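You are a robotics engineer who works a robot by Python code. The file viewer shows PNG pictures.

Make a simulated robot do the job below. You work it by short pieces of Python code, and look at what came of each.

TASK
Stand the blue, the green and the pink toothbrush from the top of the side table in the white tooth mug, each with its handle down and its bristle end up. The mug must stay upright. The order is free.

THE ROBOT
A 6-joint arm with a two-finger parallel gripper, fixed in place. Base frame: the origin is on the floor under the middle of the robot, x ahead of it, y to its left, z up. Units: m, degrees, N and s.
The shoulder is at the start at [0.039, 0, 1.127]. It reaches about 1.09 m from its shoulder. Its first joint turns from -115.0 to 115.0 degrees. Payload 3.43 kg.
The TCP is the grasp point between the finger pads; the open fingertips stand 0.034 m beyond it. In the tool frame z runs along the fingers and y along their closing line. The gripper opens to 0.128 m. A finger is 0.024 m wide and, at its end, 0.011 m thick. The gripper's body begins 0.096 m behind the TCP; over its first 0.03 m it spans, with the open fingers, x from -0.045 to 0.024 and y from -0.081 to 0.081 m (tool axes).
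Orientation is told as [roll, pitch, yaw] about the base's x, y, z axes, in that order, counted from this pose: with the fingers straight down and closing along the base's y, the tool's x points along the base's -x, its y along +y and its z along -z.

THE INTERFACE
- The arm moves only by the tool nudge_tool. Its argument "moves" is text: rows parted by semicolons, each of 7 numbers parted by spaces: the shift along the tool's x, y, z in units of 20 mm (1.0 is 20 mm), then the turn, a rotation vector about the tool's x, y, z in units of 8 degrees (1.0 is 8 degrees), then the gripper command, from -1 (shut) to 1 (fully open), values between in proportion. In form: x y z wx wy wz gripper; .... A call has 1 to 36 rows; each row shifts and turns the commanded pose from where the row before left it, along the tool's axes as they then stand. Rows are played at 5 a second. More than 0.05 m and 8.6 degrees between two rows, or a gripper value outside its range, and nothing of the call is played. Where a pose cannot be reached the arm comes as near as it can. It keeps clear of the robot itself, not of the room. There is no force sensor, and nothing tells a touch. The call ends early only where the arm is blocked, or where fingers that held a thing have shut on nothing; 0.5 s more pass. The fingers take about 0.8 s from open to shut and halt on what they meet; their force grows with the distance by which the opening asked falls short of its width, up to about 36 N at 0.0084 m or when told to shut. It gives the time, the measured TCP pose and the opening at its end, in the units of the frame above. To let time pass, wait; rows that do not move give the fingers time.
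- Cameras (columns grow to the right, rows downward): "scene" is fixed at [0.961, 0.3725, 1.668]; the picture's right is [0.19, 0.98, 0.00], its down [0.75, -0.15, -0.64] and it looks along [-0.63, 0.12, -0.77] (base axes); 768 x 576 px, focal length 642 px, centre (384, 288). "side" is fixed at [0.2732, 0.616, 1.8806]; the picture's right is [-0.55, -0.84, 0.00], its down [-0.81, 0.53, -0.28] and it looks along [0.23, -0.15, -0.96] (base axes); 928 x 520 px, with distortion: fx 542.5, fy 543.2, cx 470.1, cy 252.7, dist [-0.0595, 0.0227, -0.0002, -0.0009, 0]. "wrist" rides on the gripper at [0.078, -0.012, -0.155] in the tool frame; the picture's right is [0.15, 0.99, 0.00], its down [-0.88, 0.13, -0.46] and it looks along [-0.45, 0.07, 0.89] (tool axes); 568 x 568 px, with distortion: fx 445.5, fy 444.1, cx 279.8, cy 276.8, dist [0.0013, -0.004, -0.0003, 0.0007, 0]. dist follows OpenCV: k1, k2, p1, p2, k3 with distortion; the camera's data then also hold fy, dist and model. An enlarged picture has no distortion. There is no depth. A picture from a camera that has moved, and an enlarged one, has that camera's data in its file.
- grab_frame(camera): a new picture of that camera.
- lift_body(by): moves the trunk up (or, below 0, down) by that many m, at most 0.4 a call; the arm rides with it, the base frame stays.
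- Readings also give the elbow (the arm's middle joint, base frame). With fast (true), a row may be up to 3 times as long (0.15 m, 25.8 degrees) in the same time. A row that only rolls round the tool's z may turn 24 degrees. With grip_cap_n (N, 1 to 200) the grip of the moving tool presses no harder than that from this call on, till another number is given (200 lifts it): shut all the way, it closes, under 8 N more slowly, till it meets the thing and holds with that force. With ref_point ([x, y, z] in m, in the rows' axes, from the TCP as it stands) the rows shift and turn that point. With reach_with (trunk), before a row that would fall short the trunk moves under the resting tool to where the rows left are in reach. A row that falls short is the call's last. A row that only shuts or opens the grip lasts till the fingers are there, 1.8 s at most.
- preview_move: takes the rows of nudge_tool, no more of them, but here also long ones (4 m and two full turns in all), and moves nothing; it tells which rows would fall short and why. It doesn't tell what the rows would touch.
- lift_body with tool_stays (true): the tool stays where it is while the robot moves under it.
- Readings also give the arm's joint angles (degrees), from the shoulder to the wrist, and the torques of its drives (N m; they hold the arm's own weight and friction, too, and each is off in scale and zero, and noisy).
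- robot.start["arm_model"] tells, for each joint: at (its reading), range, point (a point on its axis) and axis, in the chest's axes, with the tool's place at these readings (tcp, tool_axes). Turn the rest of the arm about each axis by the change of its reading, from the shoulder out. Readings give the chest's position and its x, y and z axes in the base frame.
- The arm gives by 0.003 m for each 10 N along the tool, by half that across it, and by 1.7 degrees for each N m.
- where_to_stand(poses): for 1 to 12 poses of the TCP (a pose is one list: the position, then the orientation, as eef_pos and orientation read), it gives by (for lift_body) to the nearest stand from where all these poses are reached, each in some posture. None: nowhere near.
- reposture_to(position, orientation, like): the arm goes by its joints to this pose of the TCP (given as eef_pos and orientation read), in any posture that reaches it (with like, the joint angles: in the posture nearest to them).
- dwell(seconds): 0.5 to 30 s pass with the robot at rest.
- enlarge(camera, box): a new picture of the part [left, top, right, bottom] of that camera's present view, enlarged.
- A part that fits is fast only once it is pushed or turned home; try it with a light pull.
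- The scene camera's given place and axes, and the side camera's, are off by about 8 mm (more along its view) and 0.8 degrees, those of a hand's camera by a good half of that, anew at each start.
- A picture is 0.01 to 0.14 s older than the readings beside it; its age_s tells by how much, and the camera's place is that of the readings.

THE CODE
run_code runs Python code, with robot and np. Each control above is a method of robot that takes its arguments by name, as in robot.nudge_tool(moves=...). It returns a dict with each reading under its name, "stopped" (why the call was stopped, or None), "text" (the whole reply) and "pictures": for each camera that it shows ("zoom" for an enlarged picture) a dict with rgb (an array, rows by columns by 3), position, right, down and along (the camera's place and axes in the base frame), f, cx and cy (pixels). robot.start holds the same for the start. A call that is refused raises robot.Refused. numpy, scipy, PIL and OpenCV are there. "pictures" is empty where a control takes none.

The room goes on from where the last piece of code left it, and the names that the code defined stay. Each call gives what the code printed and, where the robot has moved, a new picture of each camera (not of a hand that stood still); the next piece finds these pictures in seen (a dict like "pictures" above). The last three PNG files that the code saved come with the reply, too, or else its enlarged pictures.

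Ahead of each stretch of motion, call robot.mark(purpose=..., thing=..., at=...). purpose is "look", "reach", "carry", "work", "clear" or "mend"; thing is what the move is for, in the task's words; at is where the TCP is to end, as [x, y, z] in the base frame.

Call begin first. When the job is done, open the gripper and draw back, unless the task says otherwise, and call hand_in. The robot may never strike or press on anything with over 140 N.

Request:
begin()

```text
The code runs in /workdir/runs/start0.
time: 0.0
eef_pos: [0.5422, 0.1759, 1.2453]
orientation: [0.1, 0.1, 0.0]
gripper_width: 0.1278
joint angles: [-19.2, 9.6, 0.0, 91.2, 0.0, 79.3, 19.2]
joint torques: [-1.01, -19.2, -0.26, -12.91, -0.01, -0.07, -0.13]
elbow: [0.1418, 0.0351, 1.5352]
trunk travel left (down, up): [-0.642, 0.148]
chest position: [0.0395, 0.0014, 1.1261]
chest axes: [[1.0, 0.0004, 0.0], [-0.0004, 1.0, 0.0], [0.0, 0.0, 1.0]]
at 0 s; pictures: scene, wrist, side
```

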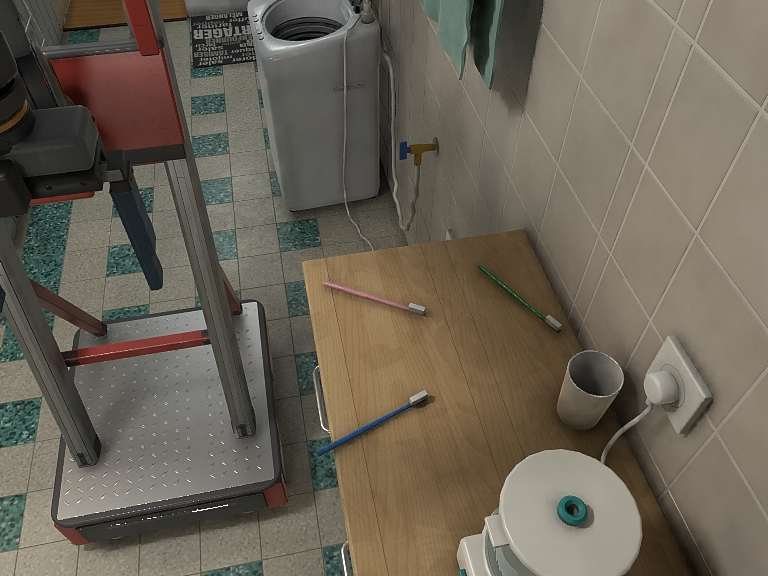

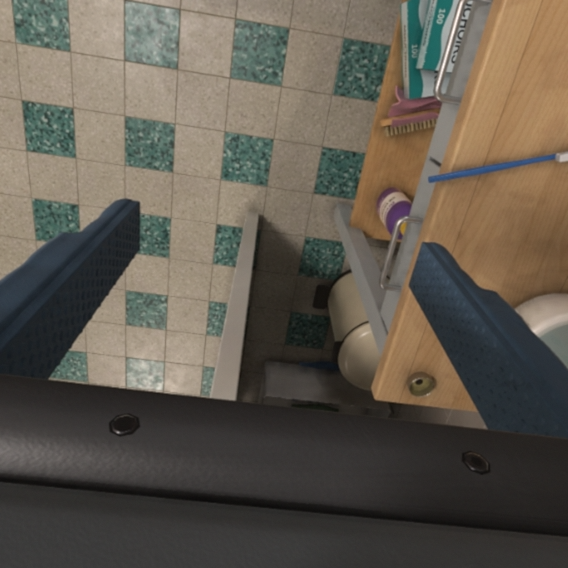

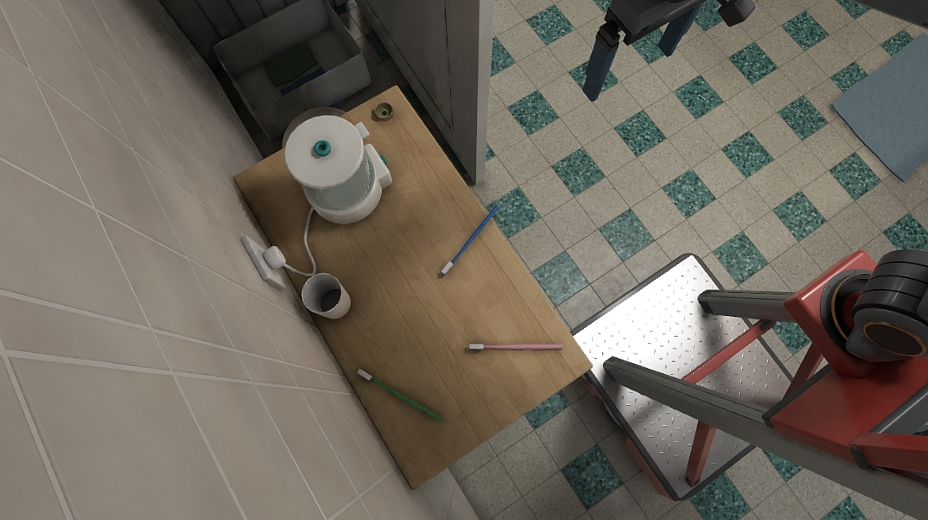

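```python
import json
from PIL import Image
s=robot.start
for k,v in s.items():
    if k not in('pictures','text'): print(k,v)
for k,p in s['pictures'].items():
    print(k,{a:b for a,b in p.items() if a!='rgb'})
z1=robot.enlarge(camera='scene',box=[290,220,650,490])['pictures']['zoom']
z2=robot.enlarge(camera='side',box=[270,180,630,460])['pictures']['zoom']
print({a:b for a,b in z1.items() if a!='rgb'},z1['rgb'].shape)
print({a:b for a,b in z2.items() if a!='rgb'},z2['rgb'].shape)
```

```text
stopped None
time 0.0
eef_pos [0.5422, 0.1759, 1.2453]
orientation [0.1, 0.1, 0.0]
gripper_width 0.1278
joint angles [-19.2, 9.6, 0.0, 91.2, 0.0, 79.3, 19.2]
joint torques [-1.01, -19.2, -0.26, -12.91, -0.01, -0.07, -0.13]
elbow [0.1418, 0.0351, 1.5352]
trunk travel left (down, up) [-0.642, 0.148]
chest position [0.0395, 0.0014, 1.1261]
chest axes [[1.0, 0.0004, 0.0], [-0.0004, 1.0, 0.0], [0.0, 0.0, 1.0]]
arm_model {'at': [-19.22, 9.56, 0.0, 91.17, 0.0, 79.28, 19.19], 'range': [[-112.0, 112.0], [-18.0, 155.0], [0.0, 0.0], [2.0, 147.0], [-164.0, 164.0], [-115.0, 115.0], [-172.0, 172.0]], 'point': [[0.0, -0.0001, -0.0999], [0.0, -0.0001, 0.0001], [0.0197, 0.0068, 0.1243], [0.1041, 0.0362, 0.4075], [0.236, 0.0822, 0.4228], [0.5009, 0.1746, 0.3697], [0.5009, 0.1746, 0.2997]], 'axis': [[0.0, 0.0, -1.0], [-0.3292, 0.9443, 0.0], [0.0, 0.0, 0.0], [-0.3292, 0.9443, 0.0], [0.9278, 0.3234, -0.186], [-0.3292, 0.9443, 0.0], [0.0, 0.0, -1.0]], 'slides': [False, False, False, False, False, False, False], 'tcp': [0.501, 0.1746, 0.1187], 'tool_axes': [[-1.0, -0.0004, 0.0], [-0.0004, 1.0, 0.0], [0.0, 0.0, -1.0]]}
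scene {'position': array([0.961 , 0.3725, 1.668 ]), 'right': array([0.1934, 0.9811, 0.    ]), 'down': array([ 0.7537, -0.1486, -0.6402]), 'along': array([-0.6282,  0.1238, -0.7682]), 'f': 641.8, 'cx': 384.0, 'cy': 288.0, 'age_s': 0.025}
wrist {'position': array([0.4635, 0.1632, 1.4007]), 'right': array([-1.473e-01,  9.891e-01, -8.000e-04]), 'down': array([0.8801, 0.1315, 0.4561]), 'along': array([ 0.4513,  0.0665, -0.8899]), 'f': 445.5, 'cx': 279.8, 'cy': 276.8, 'fy': 444.1, 'dist': array([ 0.0013, -0.004 , -0.0003,  0.0007,  0.    ]), 'model': 'radial', 'age_s': 0.045}
side {'position': array([0.2732, 0.616 , 1.8806]), 'right': array([-0.5464, -0.8375,  0.    ]), 'down': array([-0.8051,  0.5252, -0.2755]), 'along': array([ 0.2308, -0.1506, -0.9613]), 'f': 542.5, 'cx': 470.1, 'cy': 252.7, 'fy': 543.2, 'dist': array([-0.0595,  0.0227, -0.0002, -0.0009,  0.    ]), 'model': 'radial', 'age_s': 0.031}
{'position': array([0.961 , 0.3725, 1.668 ]), 'right': array([0.1934, 0.9811, 0.    ]), 'down': array([ 0.7537, -0.1486, -0.6402]), 'along': array([-0.6282,  0.1238, -0.7682]), 'f': 1369.1, 'cx': 200.5, 'cy': 145.1, 'age_s': 0.025} (576, 768, 3)
{'position': array([0.2732, 0.616 , 1.8806]), 'right': array([-0.5464, -0.8375,  0.    ]), 'down': array([-0.8051,  0.5252, -0.2755]), 'along': array([ 0.2308, -0.1506, -0.9613]), 'f': 992.6, 'cx': 501.1, 'cy': 133.7, 'age_s': 0.031} (518, 928, 3)
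at 0 s; pictures: 002_zoom.png, 003_zoom.png
```

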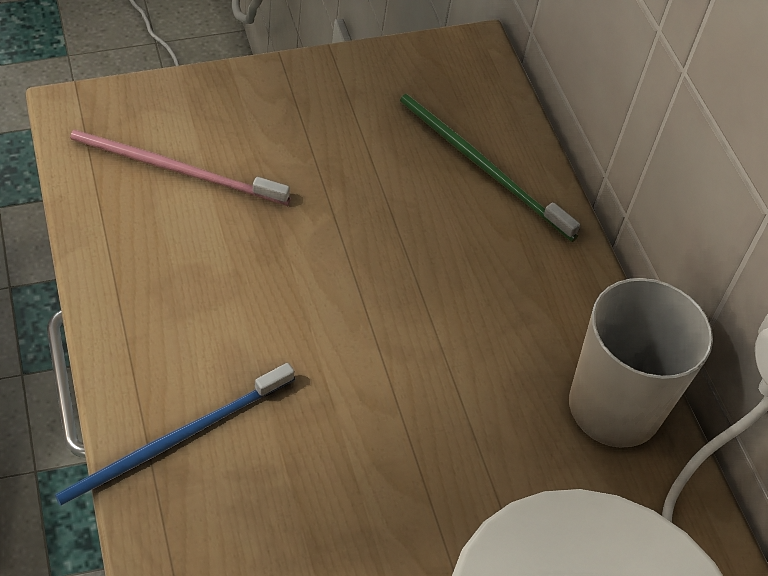

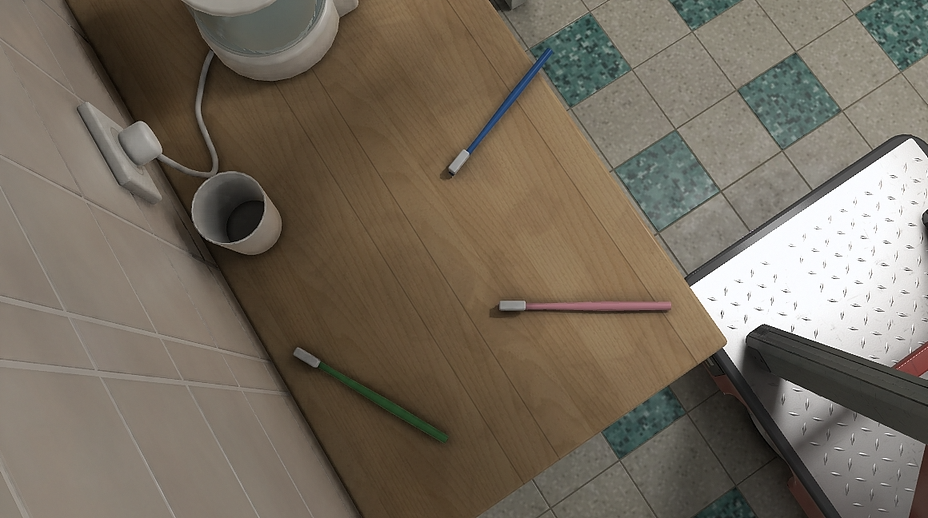

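```python
import cv2
def ray(p,u,v):
    fx=p['f'];fy=p.get('fy',fx)
    if 'dist' in p and p['dist'] is not None:
        K=np.array([[fx,0,p['cx']],[0,fy,p['cy']],[0,0,1.]])
        x,y=cv2.undistortPoints(np.array([[[u,v]]],float),K,np.array(p['dist'],float))[0,0]
    else: x=(u-p['cx'])/fx;y=(v-p['cy'])/fy
    d=np.array(p['right'])*x+np.array(p['down'])*y+np.array(p['along'])
    return np.array(p['position'],float),d/np.linalg.norm(d)
def tri(*rs):
    A=np.zeros((3,3));b=np.zeros(3)
    for o,d in rs:
        M=np.eye(3)-np.outer(d,d);A+=M;b+=M@o
    X=np.linalg.solve(A,b)
    return X,[float(np.linalg.norm(np.cross(X-o,d))) for o,d in rs]
def onz(r,z):
    o,d=r;return o+d*(z-o[2])/d[2]
def proj(p,X):
    v=np.array(X,float)-p['position'];x,y,z=v@p['right'],v@p['down'],v@p['along']
    x/=z;y/=z
    if 'dist' in p:
        k1,k2,p1,p2,k3=p['dist'];r=x*x+y*y;c=1+k1*r+k2*r*r+k3*r**3
        x,y=x*c+2*p1*x*y+p2*(r+2*x*x),y*c+p1*(r+2*y*y)+2*p2*x*y
    return np.array([p['cx']+p['f']*x,p['cy']+p.get('fy',p['f'])*y])
np.set_printoptions(precision=4,suppress=True)
P0=s['pictures']
pts={'pink_end':((71,135),(671,306)),'pink_head':((271,184),(512,305)),'blue_end':((57,499),(550,49)),'blue_head':((274,375),(458,162)),
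'green_end':((402,98),(447,440)),'green_head':((563,215),(305,357)),'mugrim':((652,328),(229,207)),'corner':((27,88),(727,344))}
for k,(a,b) in pts.items():
    print(k,*tri(ray(z1,*a),ray(z2,*b)))
print('corner2',*tri(ray(P0['scene'],524,230),ray(P0['side'],412,489)))
print('corner3',*tri(ray(P0['wrist'],372,390),ray(P0['side'],397,85)))
print('blue_end',*tri(ray(P0['wrist'],429,179),ray(z1,57,499),ray(z2,550,49)))
print('knob',*tri(ray(P0['scene'],572,507),ray(P0['side'],321,147)))
za=robot.enlarge(camera='scene',box=[305,370,445,475])['pictures']['zoom']
zb=robot.enlarge(camera='scene',box=[305,245,445,350])['pictures']['zoom']
zc=robot.enlarge(camera='scene',box=[450,245,590,350])['pictures']['zoom']
```

```text
pink_end [0.2701 0.4085 0.858 ] [0.0020650995253729105, 0.0020650995253729274]
pink_head [0.3585 0.5457 0.8735] [0.0013768976828002304, 0.0013768976828001443]
blue_end [0.5693 0.3581 0.8613] [0.0006870373771229644, 0.0006870373771229902]
blue_head [0.5141 0.5115 0.8707] [0.001126375190325441, 0.0011263751903254756]
green_end [0.2844 0.67   0.8605] [0.0017930589229039392, 0.0017930589229040023]
green_head [0.4278 0.7459 0.8746] [0.0009388285916642134, 0.0009388285916644642]
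mugrim [0.5753 0.7273 0.9582] [0.0006604022360202436, 0.0006604022360204052]
corner [0.2077 0.3811 0.8503] [0.002550140532946192, 0.002550140532946146]
corner2 [0.2116 0.7767 0.8537] [0.0016175266213495092, 0.0016175266213496338]
corner3 [0.9256 0.3805 0.8485] [0.0013841064159008914, 0.0013841064159006893]
blue_end [0.5718 0.3595 0.8676] [0.004086277298621321, 0.002008819625875206, 0.004030884733732705]
knob [0.7651 0.5965 1.0536] [0.0005152897870627802, 0.0005152897870629486]
at 0 s; pictures: 004_zoom.png, 005_zoom.png, 006_zoom.png
```

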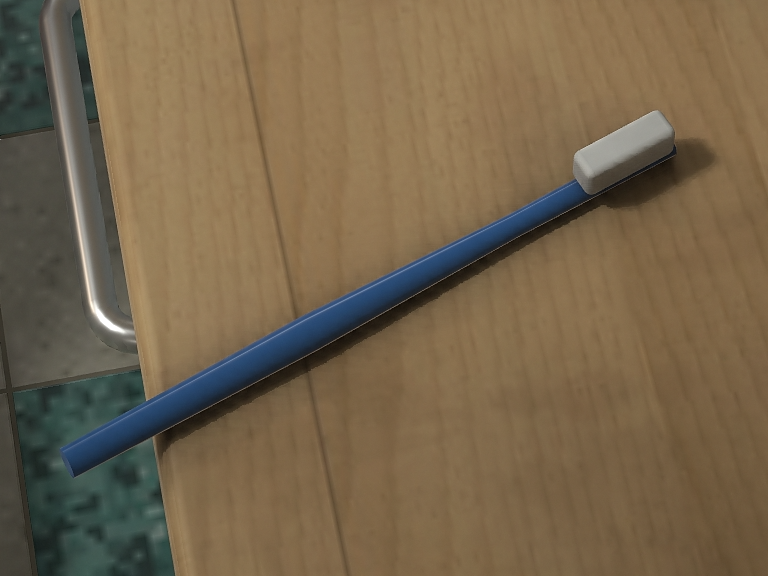

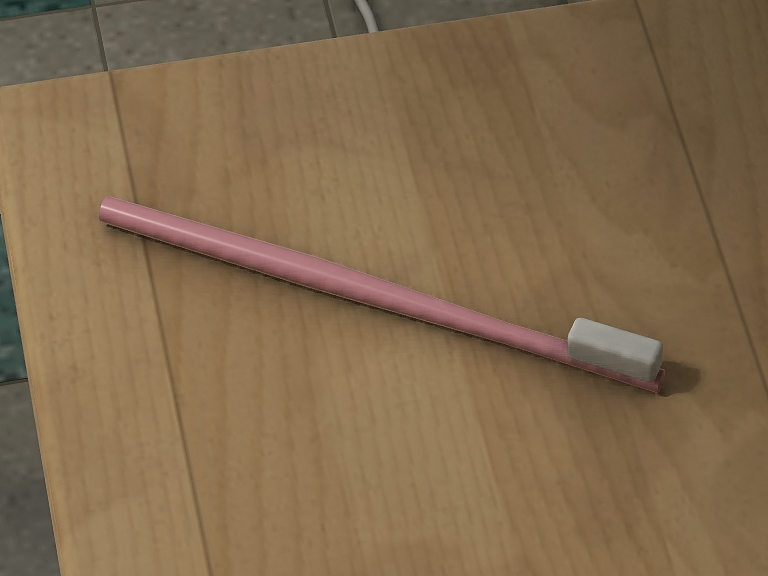

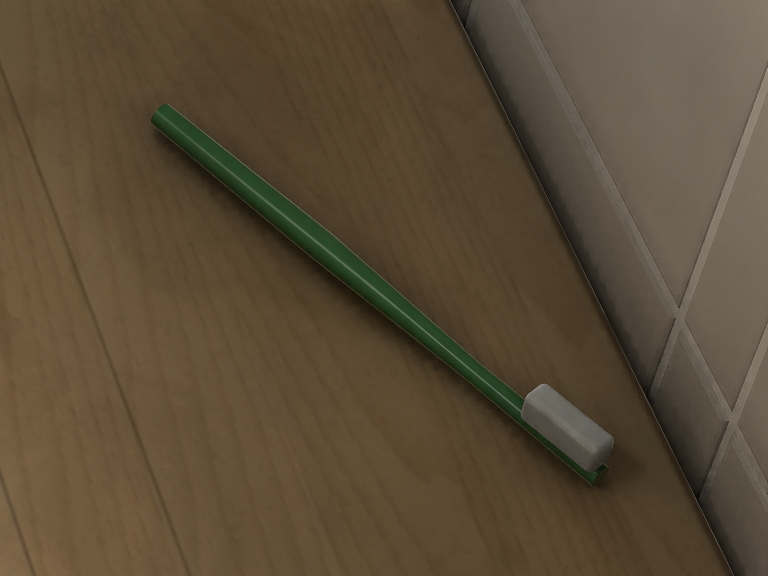

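```python
zm1=robot.enlarge(camera='scene',box=[535,320,725,462])['pictures']['zoom']
zm2=robot.enlarge(camera='side',box=[225,225,405,326])['pictures']['zoom']
zg=robot.enlarge(camera='side',box=[560,0,780,123])['pictures']['zoom']
```

```text
at 0 s; pictures: 007_zoom.png, 008_zoom.png, 009_zoom.png
```

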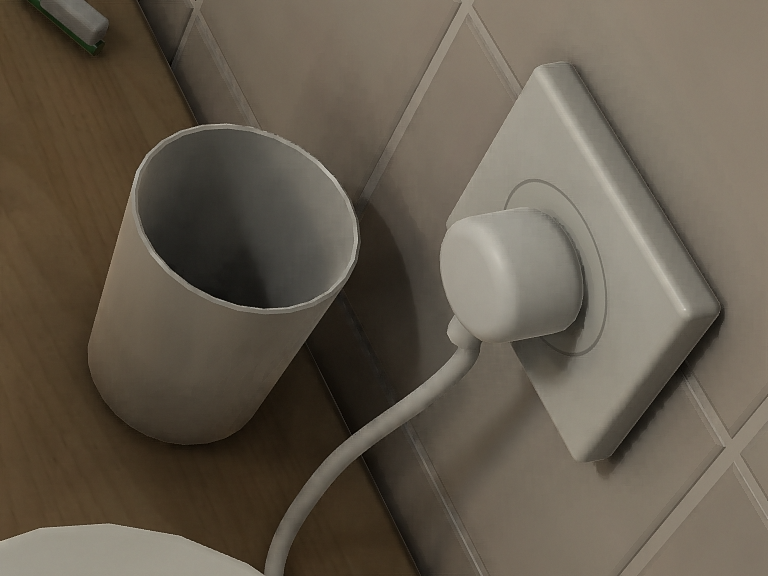

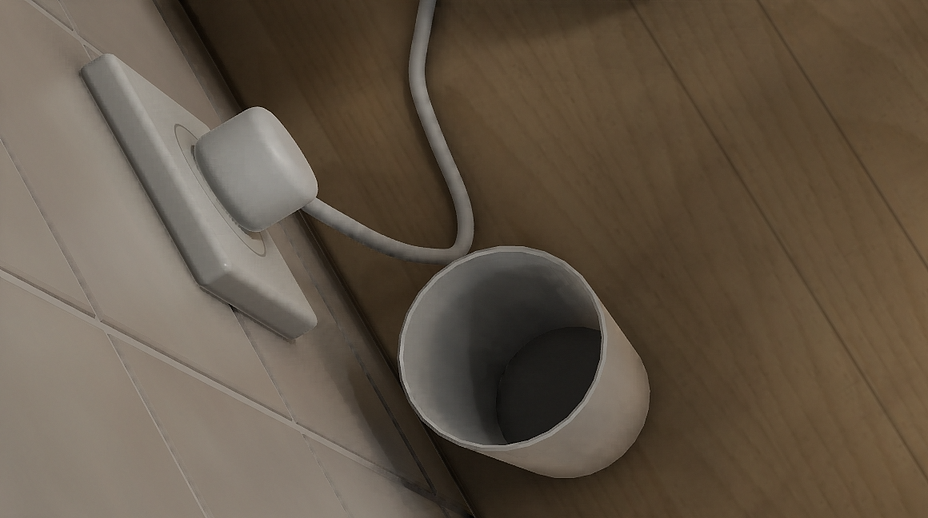

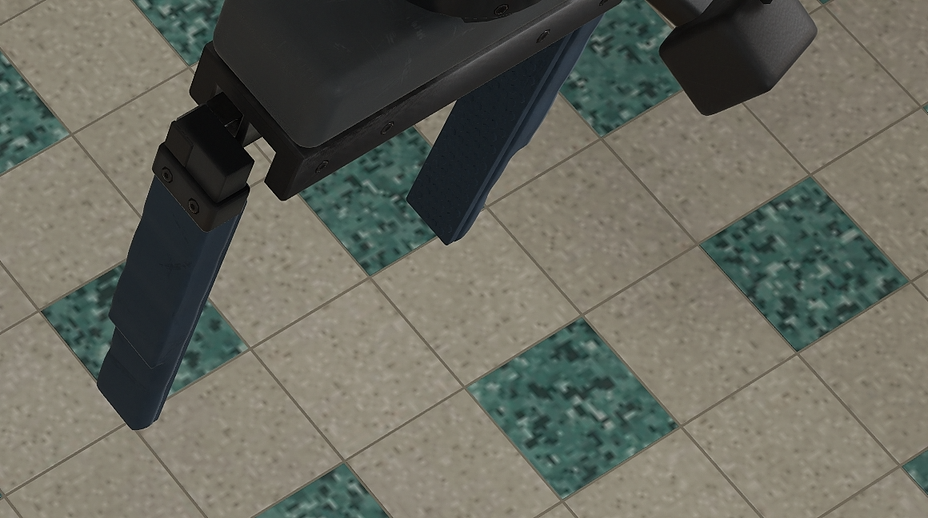

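```python
from scipy.spatial.transform import Rotation as Rot, Slerp
R0=np.diag([-1.,1,-1])
def Rof(o): return Rot.from_euler('xyz',o,degrees=True).as_matrix()@R0
def oof(R): return Rot.from_matrix(R@R0.T).as_euler('xyz',degrees=True)
p0=np.array(s['eef_pos']);Rs=Rof(s['orientation'])
zw1=robot.enlarge(camera='wrist',box=[70,180,170,280])['pictures']['zoom']
zw2=robot.enlarge(camera='wrist',box=[390,220,490,320])['pictures']['zoom']
zs1=robot.enlarge(camera='scene',box=[0,90,280,300])['pictures']['zoom']
def draw(p,Xs,name=None,col=(255,0,0)):
    im=np.ascontiguousarray(p['rgb']).copy()
    for X in Xs:
        u=proj(p,X)
        if np.all(np.abs(u)<5000): cv2.circle(im,(int(round(u[0])),int(round(u[1]))),2,col,-1)
    if name: Image.fromarray(im).save(name)
    return im
tips=[p0+Rs@np.array([x,sg*(0.0639+t),0.034]) for sg in(-1,1) for x in(-.012,.012) for t in (0,0.011)]
body=[p0+Rs@np.array([x,y,z]) for x in(-.045,.024) for y in(-.081,.081) for z in(-.096,-.126)]
a=draw(zw1,tips);b=draw(zw2,tips)
Image.fromarray(np.hstack([a,b])).save('a.png')
draw(zs1,tips+body,'b.png');draw(zg,tips+body,'c.png')
for p in(zw1,zw2,zs1,zg): print([proj(p,X).round(1).tolist() for X in tips])
print('plate',*tri(ray(zm1,545,66),ray(zm2,228,270)),*tri(ray(zm1,688,314),ray(zm2,106,56)))
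print('platewall',*tri(ray(zm1,570,63),ray(zm2,201,287)),*tri(ray(zm1,721,308),ray(zm2,81,70)))
print('plug',*tri(ray(zm1,500,275),ray(zm2,262,166)))
```

```text
[[409.0, 385.7], [272.8, 367.3], [411.3, 104.2], [267.4, 83.7], [1925.4, 590.9], [2050.4, 607.8], [2008.4, 331.7], [2139.8, 350.4]]
[[-1403.3, 158.5], [-1539.6, 140.1], [-1401.0, -123.3], [-1545.0, -143.8], [114.4, 363.8], [239.6, 380.7], [197.6, 104.4], [329.1, 123.2]]
[[28.9, 618.2], [-6.7, 623.5], [41.2, 562.2], [6.6, 567.2], [430.2, 559.2], [463.8, 554.2], [432.2, 506.0], [464.9, 501.4]]
[[388.0, 190.4], [411.9, 176.2], [430.0, 238.3], [454.0, 223.9], [102.5, 359.5], [77.2, 374.5], [143.4, 409.9], [118.1, 425.1]]
plate [0.605  0.7732 1.0703] [0.001686429317234173, 0.0016864293172340452] [0.6861 0.7731 1.07  ] [0.001129208376209675, 0.0011292083762093968]
platewall [0.6049 0.7821 1.0692] [0.0010472353779608836, 0.0010472353779610664] [0.6863 0.7818 1.0704] [0.0014921176911289965, 0.0014921176911291253]
plug [0.6457 0.7551 1.0294] [0.0005157856593735908, 0.0005157856593735579]
at 0 s; pictures: a.png, b.png, c.png
```

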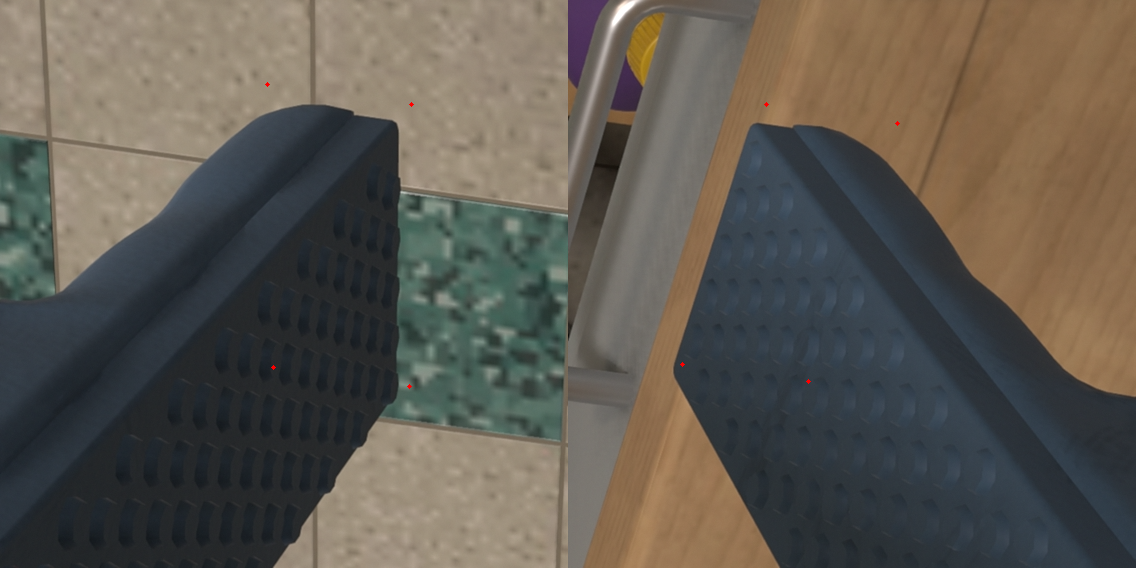

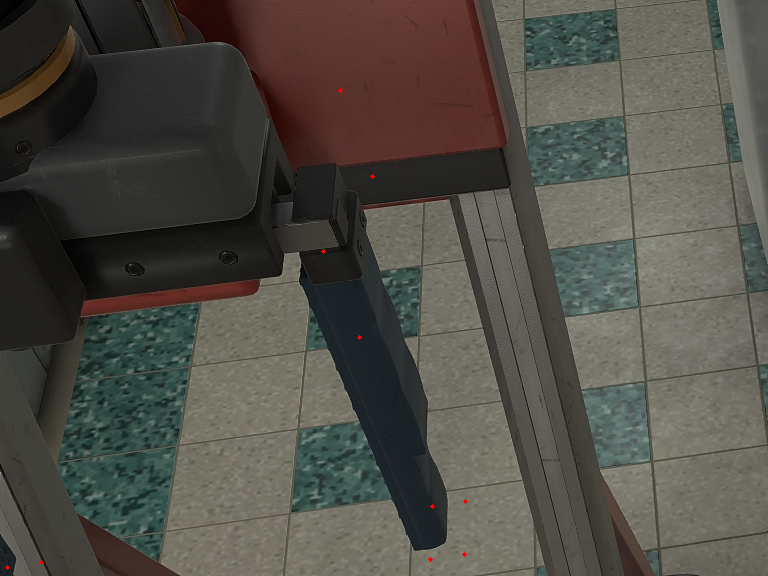

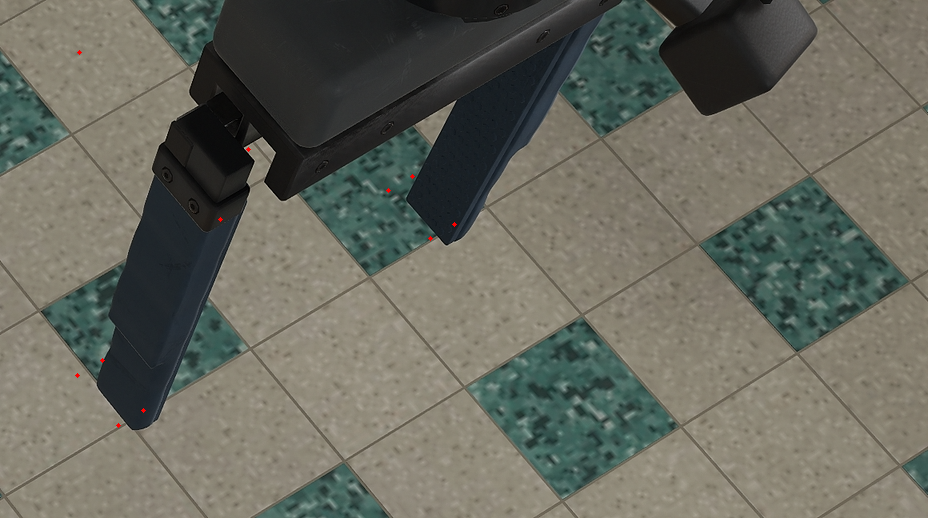

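```python
ya=robot.enlarge(camera='side',box=[390,198,546,285])['pictures']['zoom']
yb=robot.enlarge(camera='side',box=[440,303,596,390])['pictures']['zoom']
yc=robot.enlarge(camera='side',box=[320,352,476,439])['pictures']['zoom']
zwb=robot.enlarge(camera='wrist',box=[418,90,568,240])['pictures']['zoom']
Image.fromarray(np.vstack([ya['rgb'],yb['rgb']])).save('a.png');Image.fromarray(yc['rgb']).save('b.png');Image.fromarray(zwb['rgb']).save('c.png')
```

```text
at 0 s; pictures: a.png, b.png, c.png
```

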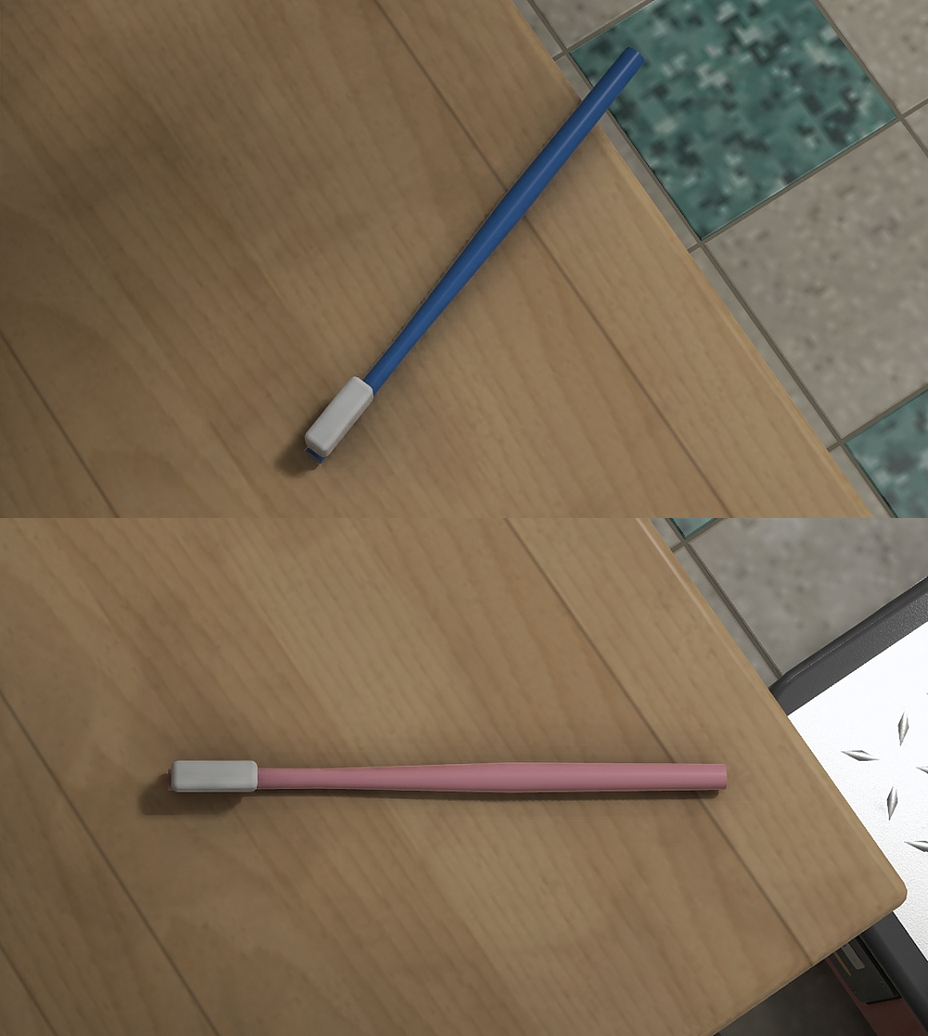

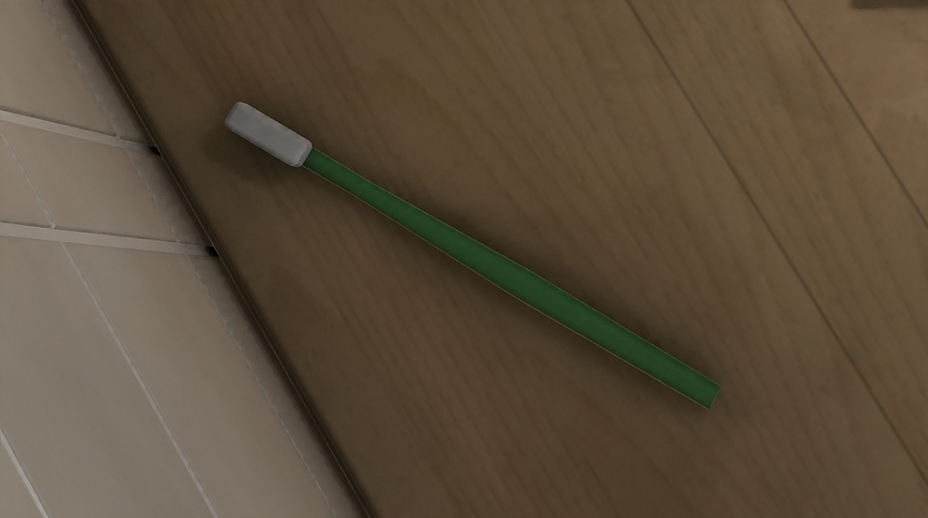

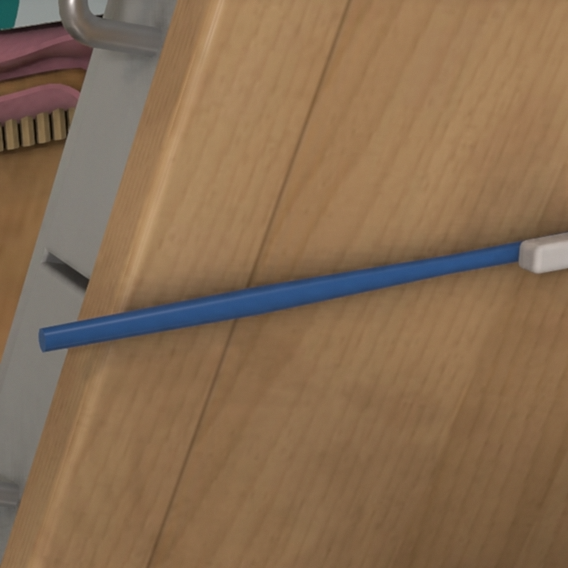

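```python
from scipy.optimize import least_squares
from scipy.interpolate import CubicSpline, PchipInterpolator
am=s['arm_model']
def fk(q,chest):
    T=np.eye(4);pts=[]
    for i in range(7):
        ax=np.array(am['axis'][i]);pt=np.array(am['point'][i])
        pts.append(T[:3,:3]@pt+T[:3,3]+chest)
        if np.linalg.norm(ax)<.5: continue
        Rm=Rot.from_rotvec(ax/np.linalg.norm(ax)*np.radians(q[i]-am['at'][i])).as_matrix()
        M=np.eye(4);M[:3,:3]=Rm;M[:3,3]=pt-Rm@pt;T=T@M
    return T[:3,:3]@np.array(am['tcp'])+T[:3,3]+chest,T[:3,:3]@np.array(am['tool_axes']).T,pts
idx=[0,1,3,4,5,6]
def ik(p,R,q0,chest):
    def full(x):
        q=np.zeros(7);q[idx]=x;return q
    def f(x):
        a,b,_=fk(full(x),chest);return np.r_[(a-p)*5,Rot.from_matrix(b@R.T).as_rotvec()]
    lo=np.array(am['range'])[idx,0];hi=np.array(am['range'])[idx,1]
    r=least_squares(f,np.clip(np.array(q0)[idx],lo+.01,hi-.01),bounds=(lo,hi))
    return full(r.x),np.linalg.norm(r.fun)
def rv(ax,deg): ax=np.array(ax,float);return Rot.from_rotvec(ax/np.linalg.norm(ax)*np.radians(deg)).as_matrix()
def hd(deg): return np.array([np.cos(np.radians(deg)),np.sin(np.radians(deg)),0])
Z=np.array([0,0,1.])
B={}
B['blue']=(tri(ray(za,67,463),ray(ya,637,53))[0],tri(ray(za,623,143),ray(ya,338,416))[0])
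B['pink']=(tri(ray(zb,103,209),ray(yb,727,259))[0],tri(ray(zb,617,337),ray(yb,214,258))[0])
B['green']=(tri(ray(zc,158,113),ray(yc,716,398))[0],tri(ray(zc,570,416),ray(yc,267,133))[0])
for k,(e,h) in B.items(): print(k,e,h,np.degrees(np.arctan2(*(h-e)[[1,0]])),np.linalg.norm((h-e)[:2]))
for uv in[(490,88),(461,78),(503,0),(420,0)]:
    o,d=ray(P0['scene'],*uv)
    print('towel',[o+d*(y-o[1])/d[1] for y in(.70,.74,.77)])
chest=np.array(s['chest position']);q0=np.array(s['joint angles'])
for k,a in(('blue',25),('pink',25),('green',0)):
    e,h=B[k];yaw=np.degrees(np.arctan2(*(h-e)[[1,0]]))
    R=Rof([0,a,yaw]);g=e+hd(yaw)*.125;g[2]=.855
    print(k,R[:,2],ik(g-R@[-.012,0,.034],R,q0,chest))
for psi in(40,55,70,90):
  for pit in(10,25,40):
    R=Rof([0,-(90-pit),psi])
    print(psi,pit,[ik(np.array([.575,.727,z])-R@[-.008,0,.03],R,q0,chest)[0].round(0) for z in(1.13,.985)])
```

```text
blue [0.569  0.358  0.8594] [0.5145 0.5112 0.8707] 109.606108733486 0.16259027744338447
pink [0.2702 0.4089 0.8586] [0.3581 0.5462 0.8724] 57.37428571393288 0.16303257004985627
green [0.2844 0.6703 0.8613] [0.4273 0.7455 0.874 ] 27.76361414011043 0.1614920698227362
towel [array([0.1415, 0.7   , 1.1073]), array([0.0414, 0.74  , 1.0388]), array([-0.0337,  0.77  ,  0.9874])]
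towel [array([-0.0003,  0.7   ,  1.0373]), array([-0.1177,  0.74  ,  0.9603]), array([-0.2058,  0.77  ,  0.9025])]
towel [array([0.1426, 0.7   , 1.2451]), array([0.0427, 0.74  , 1.1934]), array([-0.0323,  0.77  ,  1.1547])]
towel [array([-0.3137,  0.7   ,  1.0265]), array([-0.4693,  0.74  ,  0.9481]), array([-0.5861,  0.77  ,  0.8894])]
blue [ 0.1418 -0.3981 -0.9063] (array([-52.0214,  55.2798,   0.    ,  70.6722, -22.3734,  69.5997,
       -46.8256]), np.float64(7.033560190410578e-09))
pink [-0.2279 -0.3559 -0.9063] (array([-59.4455,  51.4108,   0.    ,  78.4671,   0.9053,  75.1196,
         1.6377]), np.float64(6.027138150534815e-10))
green [ 0.  0. -1.] (array([-64.4536,  64.823 ,   0.    ,  48.39  ,   0.    ,  66.797 ,
        36.6829]), np.float64(1.5156434467399909e-09))
40 10 [array([-59.,  39.,   0.,  93.,  33., -37., -24.]), array([-59.,  53.,   0.,  92.,  26., -48., -15.])]
40 25 [array([-59.,  36.,   0.,  87.,  67., -19., -58.]), array([-59.,  48.,   0.,  89.,  40., -27., -29.])]
40 40 [array([-58.,  37.,   0.,  76., -38.,  22.,  48.]), array([-58.,  47.,   0.,  81., -76.,  14.,  87.])]
55 10 [array([-53.,  38.,   0.,  96.,  -4., -34.,   3.]), array([-53.,  52.,   0.,  94.,  -3., -46.,   2.])]
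55 25 [array([-53.,  35.,   0.,  90., -11., -10.,  10.]), array([-53.,  47.,   0.,  92.,  -5., -23.,   3.])]
55 40 [array([-53.,  36.,   0.,  78.,   5.,  16.,  -6.]), array([-53.,  46.,   0.,  83.,  51.,   2., -52.])]
70 10 [array([-47.,  40.,   0.,  92., -39., -38.,  29.]), array([-47.,  53.,   0.,  91., -32., -48.,  18.])]
70 25 [array([ -47.,   37.,    0.,   86.,  107.,   22., -118.]), array([-47.,  48.,   0.,  88., -48., -28.,  34.])]
70 40 [array([-48.,  38.,   0.,  75.,  42.,  25., -54.]), array([-48.,  47.,   0.,  81.,  75.,  17., -89.])]
90 10 [array([ -40.,   47.,    0.,   79.,  107.,   52., -128.]), array([ -40.,   59.,    0.,   78.,  115.,   56., -141.])]
90 25 [array([ -41.,   44.,    0.,   74.,   82.,   44., -105.]), array([ -41.,   54.,    0.,   76.,   96.,   43., -123.])]
90 40 [array([-43.,  45.,   0.,  64.,  51.,  46., -75.]), array([-43.,  53.,   0.,  70.,  65.,  38., -93.])]
at 0 s; pictures: none, as the robot has not moved
```

```python
rimA=[(133,195),(140,168),(160,143),(195,126),(225,124),(258,128),(300,148),(335,178),(355,215),(359,245),(350,278),(325,301),(290,312),(255,313),(220,304),(185,284),(155,255),(138,225)]
rimB=[(399,355),(404,322),(420,290),(447,265),(473,252),(500,246),(535,249),(565,261),(588,282),(603,312),(607,345),(600,380),(582,411),(552,435),(520,446),(487,449),(455,442),(428,424),(408,395)]
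def rimres(x,ps):
    return np.array([np.linalg.norm(onz(ray(p,*u),x[2])[:2]-x[:2])-x[3] for p,us in ps for u in us])
r=least_squares(rimres,[.575,.727,.958,.037],args=([(zm1,rimA),(zm2,rimB)],));print('rim',r.x,np.abs(r.fun).max());mug=r.x
botA=[(88,360),(95,388),(115,414),(150,437),(185,444),(220,438),(245,422)];botB=[(649,395),(644,425),(627,453),(600,472),(572,478),(545,475)]
r=least_squares(rimres,[.575,.727,.855,.03],args=([(zm1,botA),(zm2,botB)],));print('bot',r.x,np.abs(r.fun).max())
fl=[(598,330),(575,326),(548,331),(522,347),(503,373),(497,402),(500,428)]
r=least_squares(lambda x:rimres(np.r_[mug[:2],x],[(zm2,fl)]),[.86,.03]);print('floor',r.x)
CORNER=np.array([-.012,0,.034])
def g_of(w): return float(np.clip(w/0.128*2-1,-1,1))
def smooth(t): t=np.clip(t,0,1);return t*t*(3-2*t)
def rows_from(poses,p,R):
    out=[]
    for (pn,Rn,g) in poses:
        d=R.T@(pn-p)/0.02;w=np.degrees(Rot.from_matrix(R.T@Rn).as_rotvec())/8
        out.append(' '.join('%.4f'%v for v in np.r_[d,w,g]));p,R=pn,Rn
    return '; '.join(out)
def timed(fn,vmax=.04,wmax=7.5,ramp=2.5):
    # fn(u)->(p,R,g), u in 0..1 ; returns poses with eased ends
    us=np.linspace(0,1,401);P=[fn(u) for u in us]
    c=np.r_[0,np.cumsum([max(np.linalg.norm(b[0]-a[0])/(vmax(u) if callable(vmax) else vmax),np.degrees(Rot.from_matrix(a[1].T@b[1]).magnitude())/wmax,1e-9) for u,a,b in zip(us,P,P[1:])])]
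    n=int(np.ceil(c[-1]+ramp));t=np.arange(n)+.5
    v=np.minimum(1,np.minimum(t,n-t)/ramp);cs=np.cumsum(v)/v.sum()*c[-1]
    return [fn(float(np.interp(x,c,us))) for x in cs]
def slerp(Ra,Rb,t): return Ra@Rot.from_rotvec(Rot.from_matrix(Ra.T@Rb).as_rotvec()*t).as_matrix()
def bez(P,u):
    P=[np.array(x,float) for x in P]
    while len(P)>1: P=[a*(1-u)+b*u for a,b in zip(P,P[1:])]
    return P[0]
def show(poses,q,ch,extra=None):
    for p,R,g in poses:
        q,e=ik(p,R,q,ch);print((p+R@CORNER).round(3),oof(R).round(0),'%.2f'%g,q[idx].round(0),'!!%.3f'%e if e>1e-3 else '',extra(p,R) if extra else '')
e,h=B['blue'];yawb=np.degrees(np.arctan2(*(h-e)[[1,0]]))
Rb=Rof([0,25,yawb]);cb=e+hd(yawb)*.132;cb[2]=.855+.04
c0=p0+Rs@CORNER
def fn(u):
    R=slerp(Rs,Rb,min(1,u/.92));c=bez([c0,c0+[0,.12,-.08],cb+[0,0,.16],cb],u)
    return c-R@CORNER,R,g_of(.128+(.036-.128)*smooth(u/.8))
poses=timed(fn);show(poses,q0,chest)
mv=rows_from(poses,p0,Rs);print(robot.preview_move(moves=mv)['text'])
```

```text
rim [0.5748 0.7275 0.9588 0.0355] 0.0012510566244582078
bot [0.5747 0.7277 0.8594 0.0293] 0.00041065931853207643
floor [0.8608 0.028 ]
[0.554 0.18  1.208] [-0.  0.  1.] 1.00 [-20.  10.  91.  -0.  80.  18.]  
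[0.554 0.193 1.2  ] [-1.  1.  6.] 0.99 [-21.  12.  90.  -1.  80.  16.]  
[0.553 0.216 1.186] [-2.  2. 12.] 0.93 [-24.  14.  89.  -2.  80.  12.]  
[0.552 0.24  1.172] [-4.  4. 19.] 0.84 [-27.  16.  88.  -3.  80.   8.]  
[0.55  0.264 1.157] [-5.  5. 26.] 0.73 [-29.  19.  86.  -4.  80.   4.]  
[0.548 0.288 1.142] [-5.  7. 33.] 0.59 [-32.  21.  85.  -6.  81.   0.]  
[0.546 0.312 1.127] [-6.  9. 40.] 0.44 [-35.  24.  83.  -7.  81.  -4.]  
[0.544 0.336 1.111] [-6. 11. 46.] 0.28 [-37.  27.  81.  -8.  82.  -8.]  
[0.541 0.359 1.095] [-7. 12. 53.] 0.12 [-40.  30.  79.  -9.  82. -12.]  
[0.539 0.381 1.078] [-7. 14. 60.] -0.03 [-42.  33.  77. -11.  82. -17.]  
[0.536 0.401 1.06 ] [-6. 16. 67.] -0.16 [-44.  35.  75. -12.  82. -21.]  
[0.534 0.42  1.041] [-6. 18. 74.] -0.28 [-46.  38.  73. -14.  82. -26.]  
[0.531 0.437 1.021] [-5. 20. 81.] -0.37 [-47.  41.  72. -15.  81. -31.]  
[0.529 0.452 0.999] [-4. 21. 89.] -0.42 [-49.  44.  70. -17.  81. -35.]  
[0.527 0.464 0.977] [-3. 23. 96.] -0.44 [-50.  46.  70. -18.  79. -40.]  
[0.526 0.474 0.953] [ -1.  24. 103.] -0.44 [-51.  48.  69. -20.  78. -45.]  
[0.525 0.48  0.925] [ -0.  25. 110.] -0.44 [-52.  50.  69. -22.  75. -49.]  
[0.525 0.482 0.903] [ -0.  25. 110.] -0.44 [-52.  52.  69. -22.  74. -48.]  
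[0.525 0.482 0.895] [ -0.  25. 110.] -0.44 [-52.  53.  69. -22.  73. -48.]  
every row is in reach
at 0 s; pictures: scene, wrist, side
```

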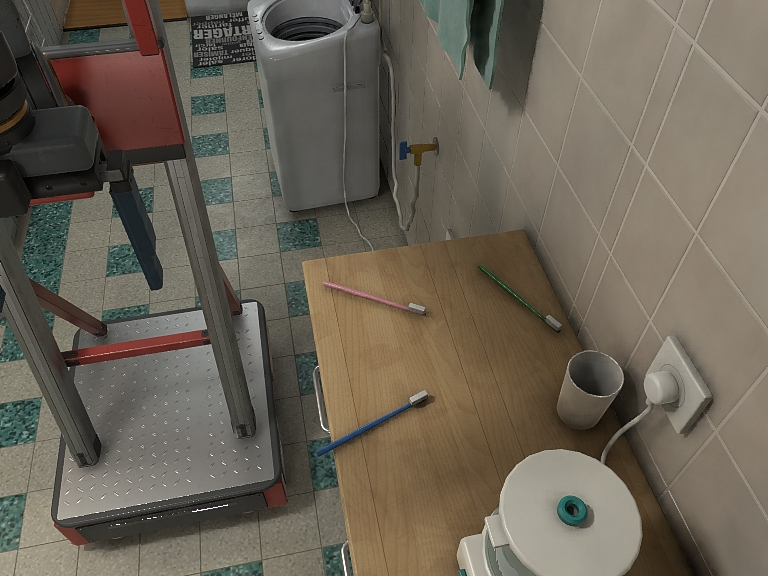

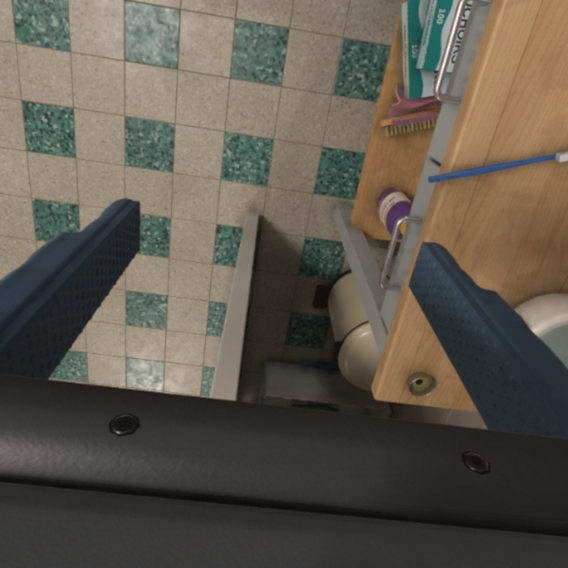

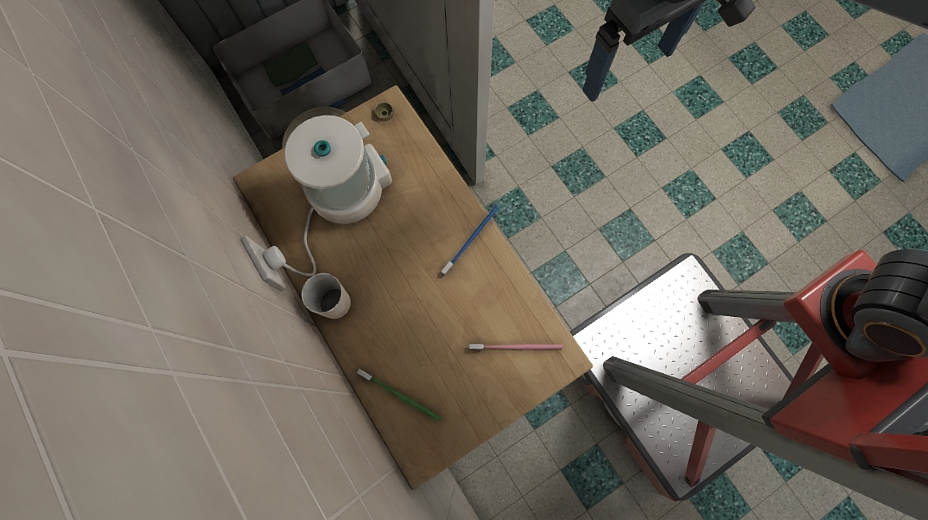

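```python
cur={'p':p0,'R':Rs,'g':1.0,'q':q0,'ch':chest}
def go(poses,**kw):
    r=robot.nudge_tool(moves=rows_from(poses,cur['p'],cur['R']),**kw)
    cur.update(p=poses[-1][0],R=poses[-1][1],g=poses[-1][2],q=np.array(r['joint angles']),ch=np.array(r['chest position']),pm=np.array(r['eef_pos']),Rm=Rof(r['orientation']),w=r['gripper_width'])
    print(r['text']);print('cmd',cur['p'],oof(cur['R']),'err',cur['pm']-cur['p'],'corner',cur['pm']+cur['Rm']@CORNER)
    return r
robot.mark(purpose='reach',thing='blue toothbrush',at=poses[-1][0].tolist())
r1=go(poses)
h1w=robot.enlarge(camera='wrist',box=[180,130,380,330])['pictures']['zoom']
h1s=robot.enlarge(camera='scene',box=[340,330,480,435])['pictures']['zoom']
h1d=robot.enlarge(camera='side',box=[380,208,536,295])['pictures']['zoom']
```

```text
time: 4.2
eef_pos: [0.5222, 0.4839, 0.9304]
orientation: [0.0, 25.2, 109.4]
gripper_width: 0.037
joint angles: [-52.6, 52.9, 0.0, 69.6, -21.9, 73.2, -47.6]
joint torques: [-0.46, -35.68, -0.43, -11.41, -0.48, 0.2, 0.08]
elbow: [0.2583, 0.2833, 1.3476]
joints allow a turn about the tool's z of: [220.0, -120.0]
trunk travel left (down, up): [-0.642, 0.148]
chest position: [0.0395, 0.0015, 1.1261]
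chest axes: [[1.0, 0.0, 0.0], [0.0, 1.0, -0.0002], [0.0, 0.0002, 1.0]]
cmd [0.5235 0.4856 0.9309] [ -0.      25.     109.6061] err [-0.0013 -0.0017 -0.0005] corner [0.5234 0.4805 0.8945]
at 4 s; pictures: scene, wrist, side, 020_zoom.png, 021_zoom.png, 022_zoom.png
```

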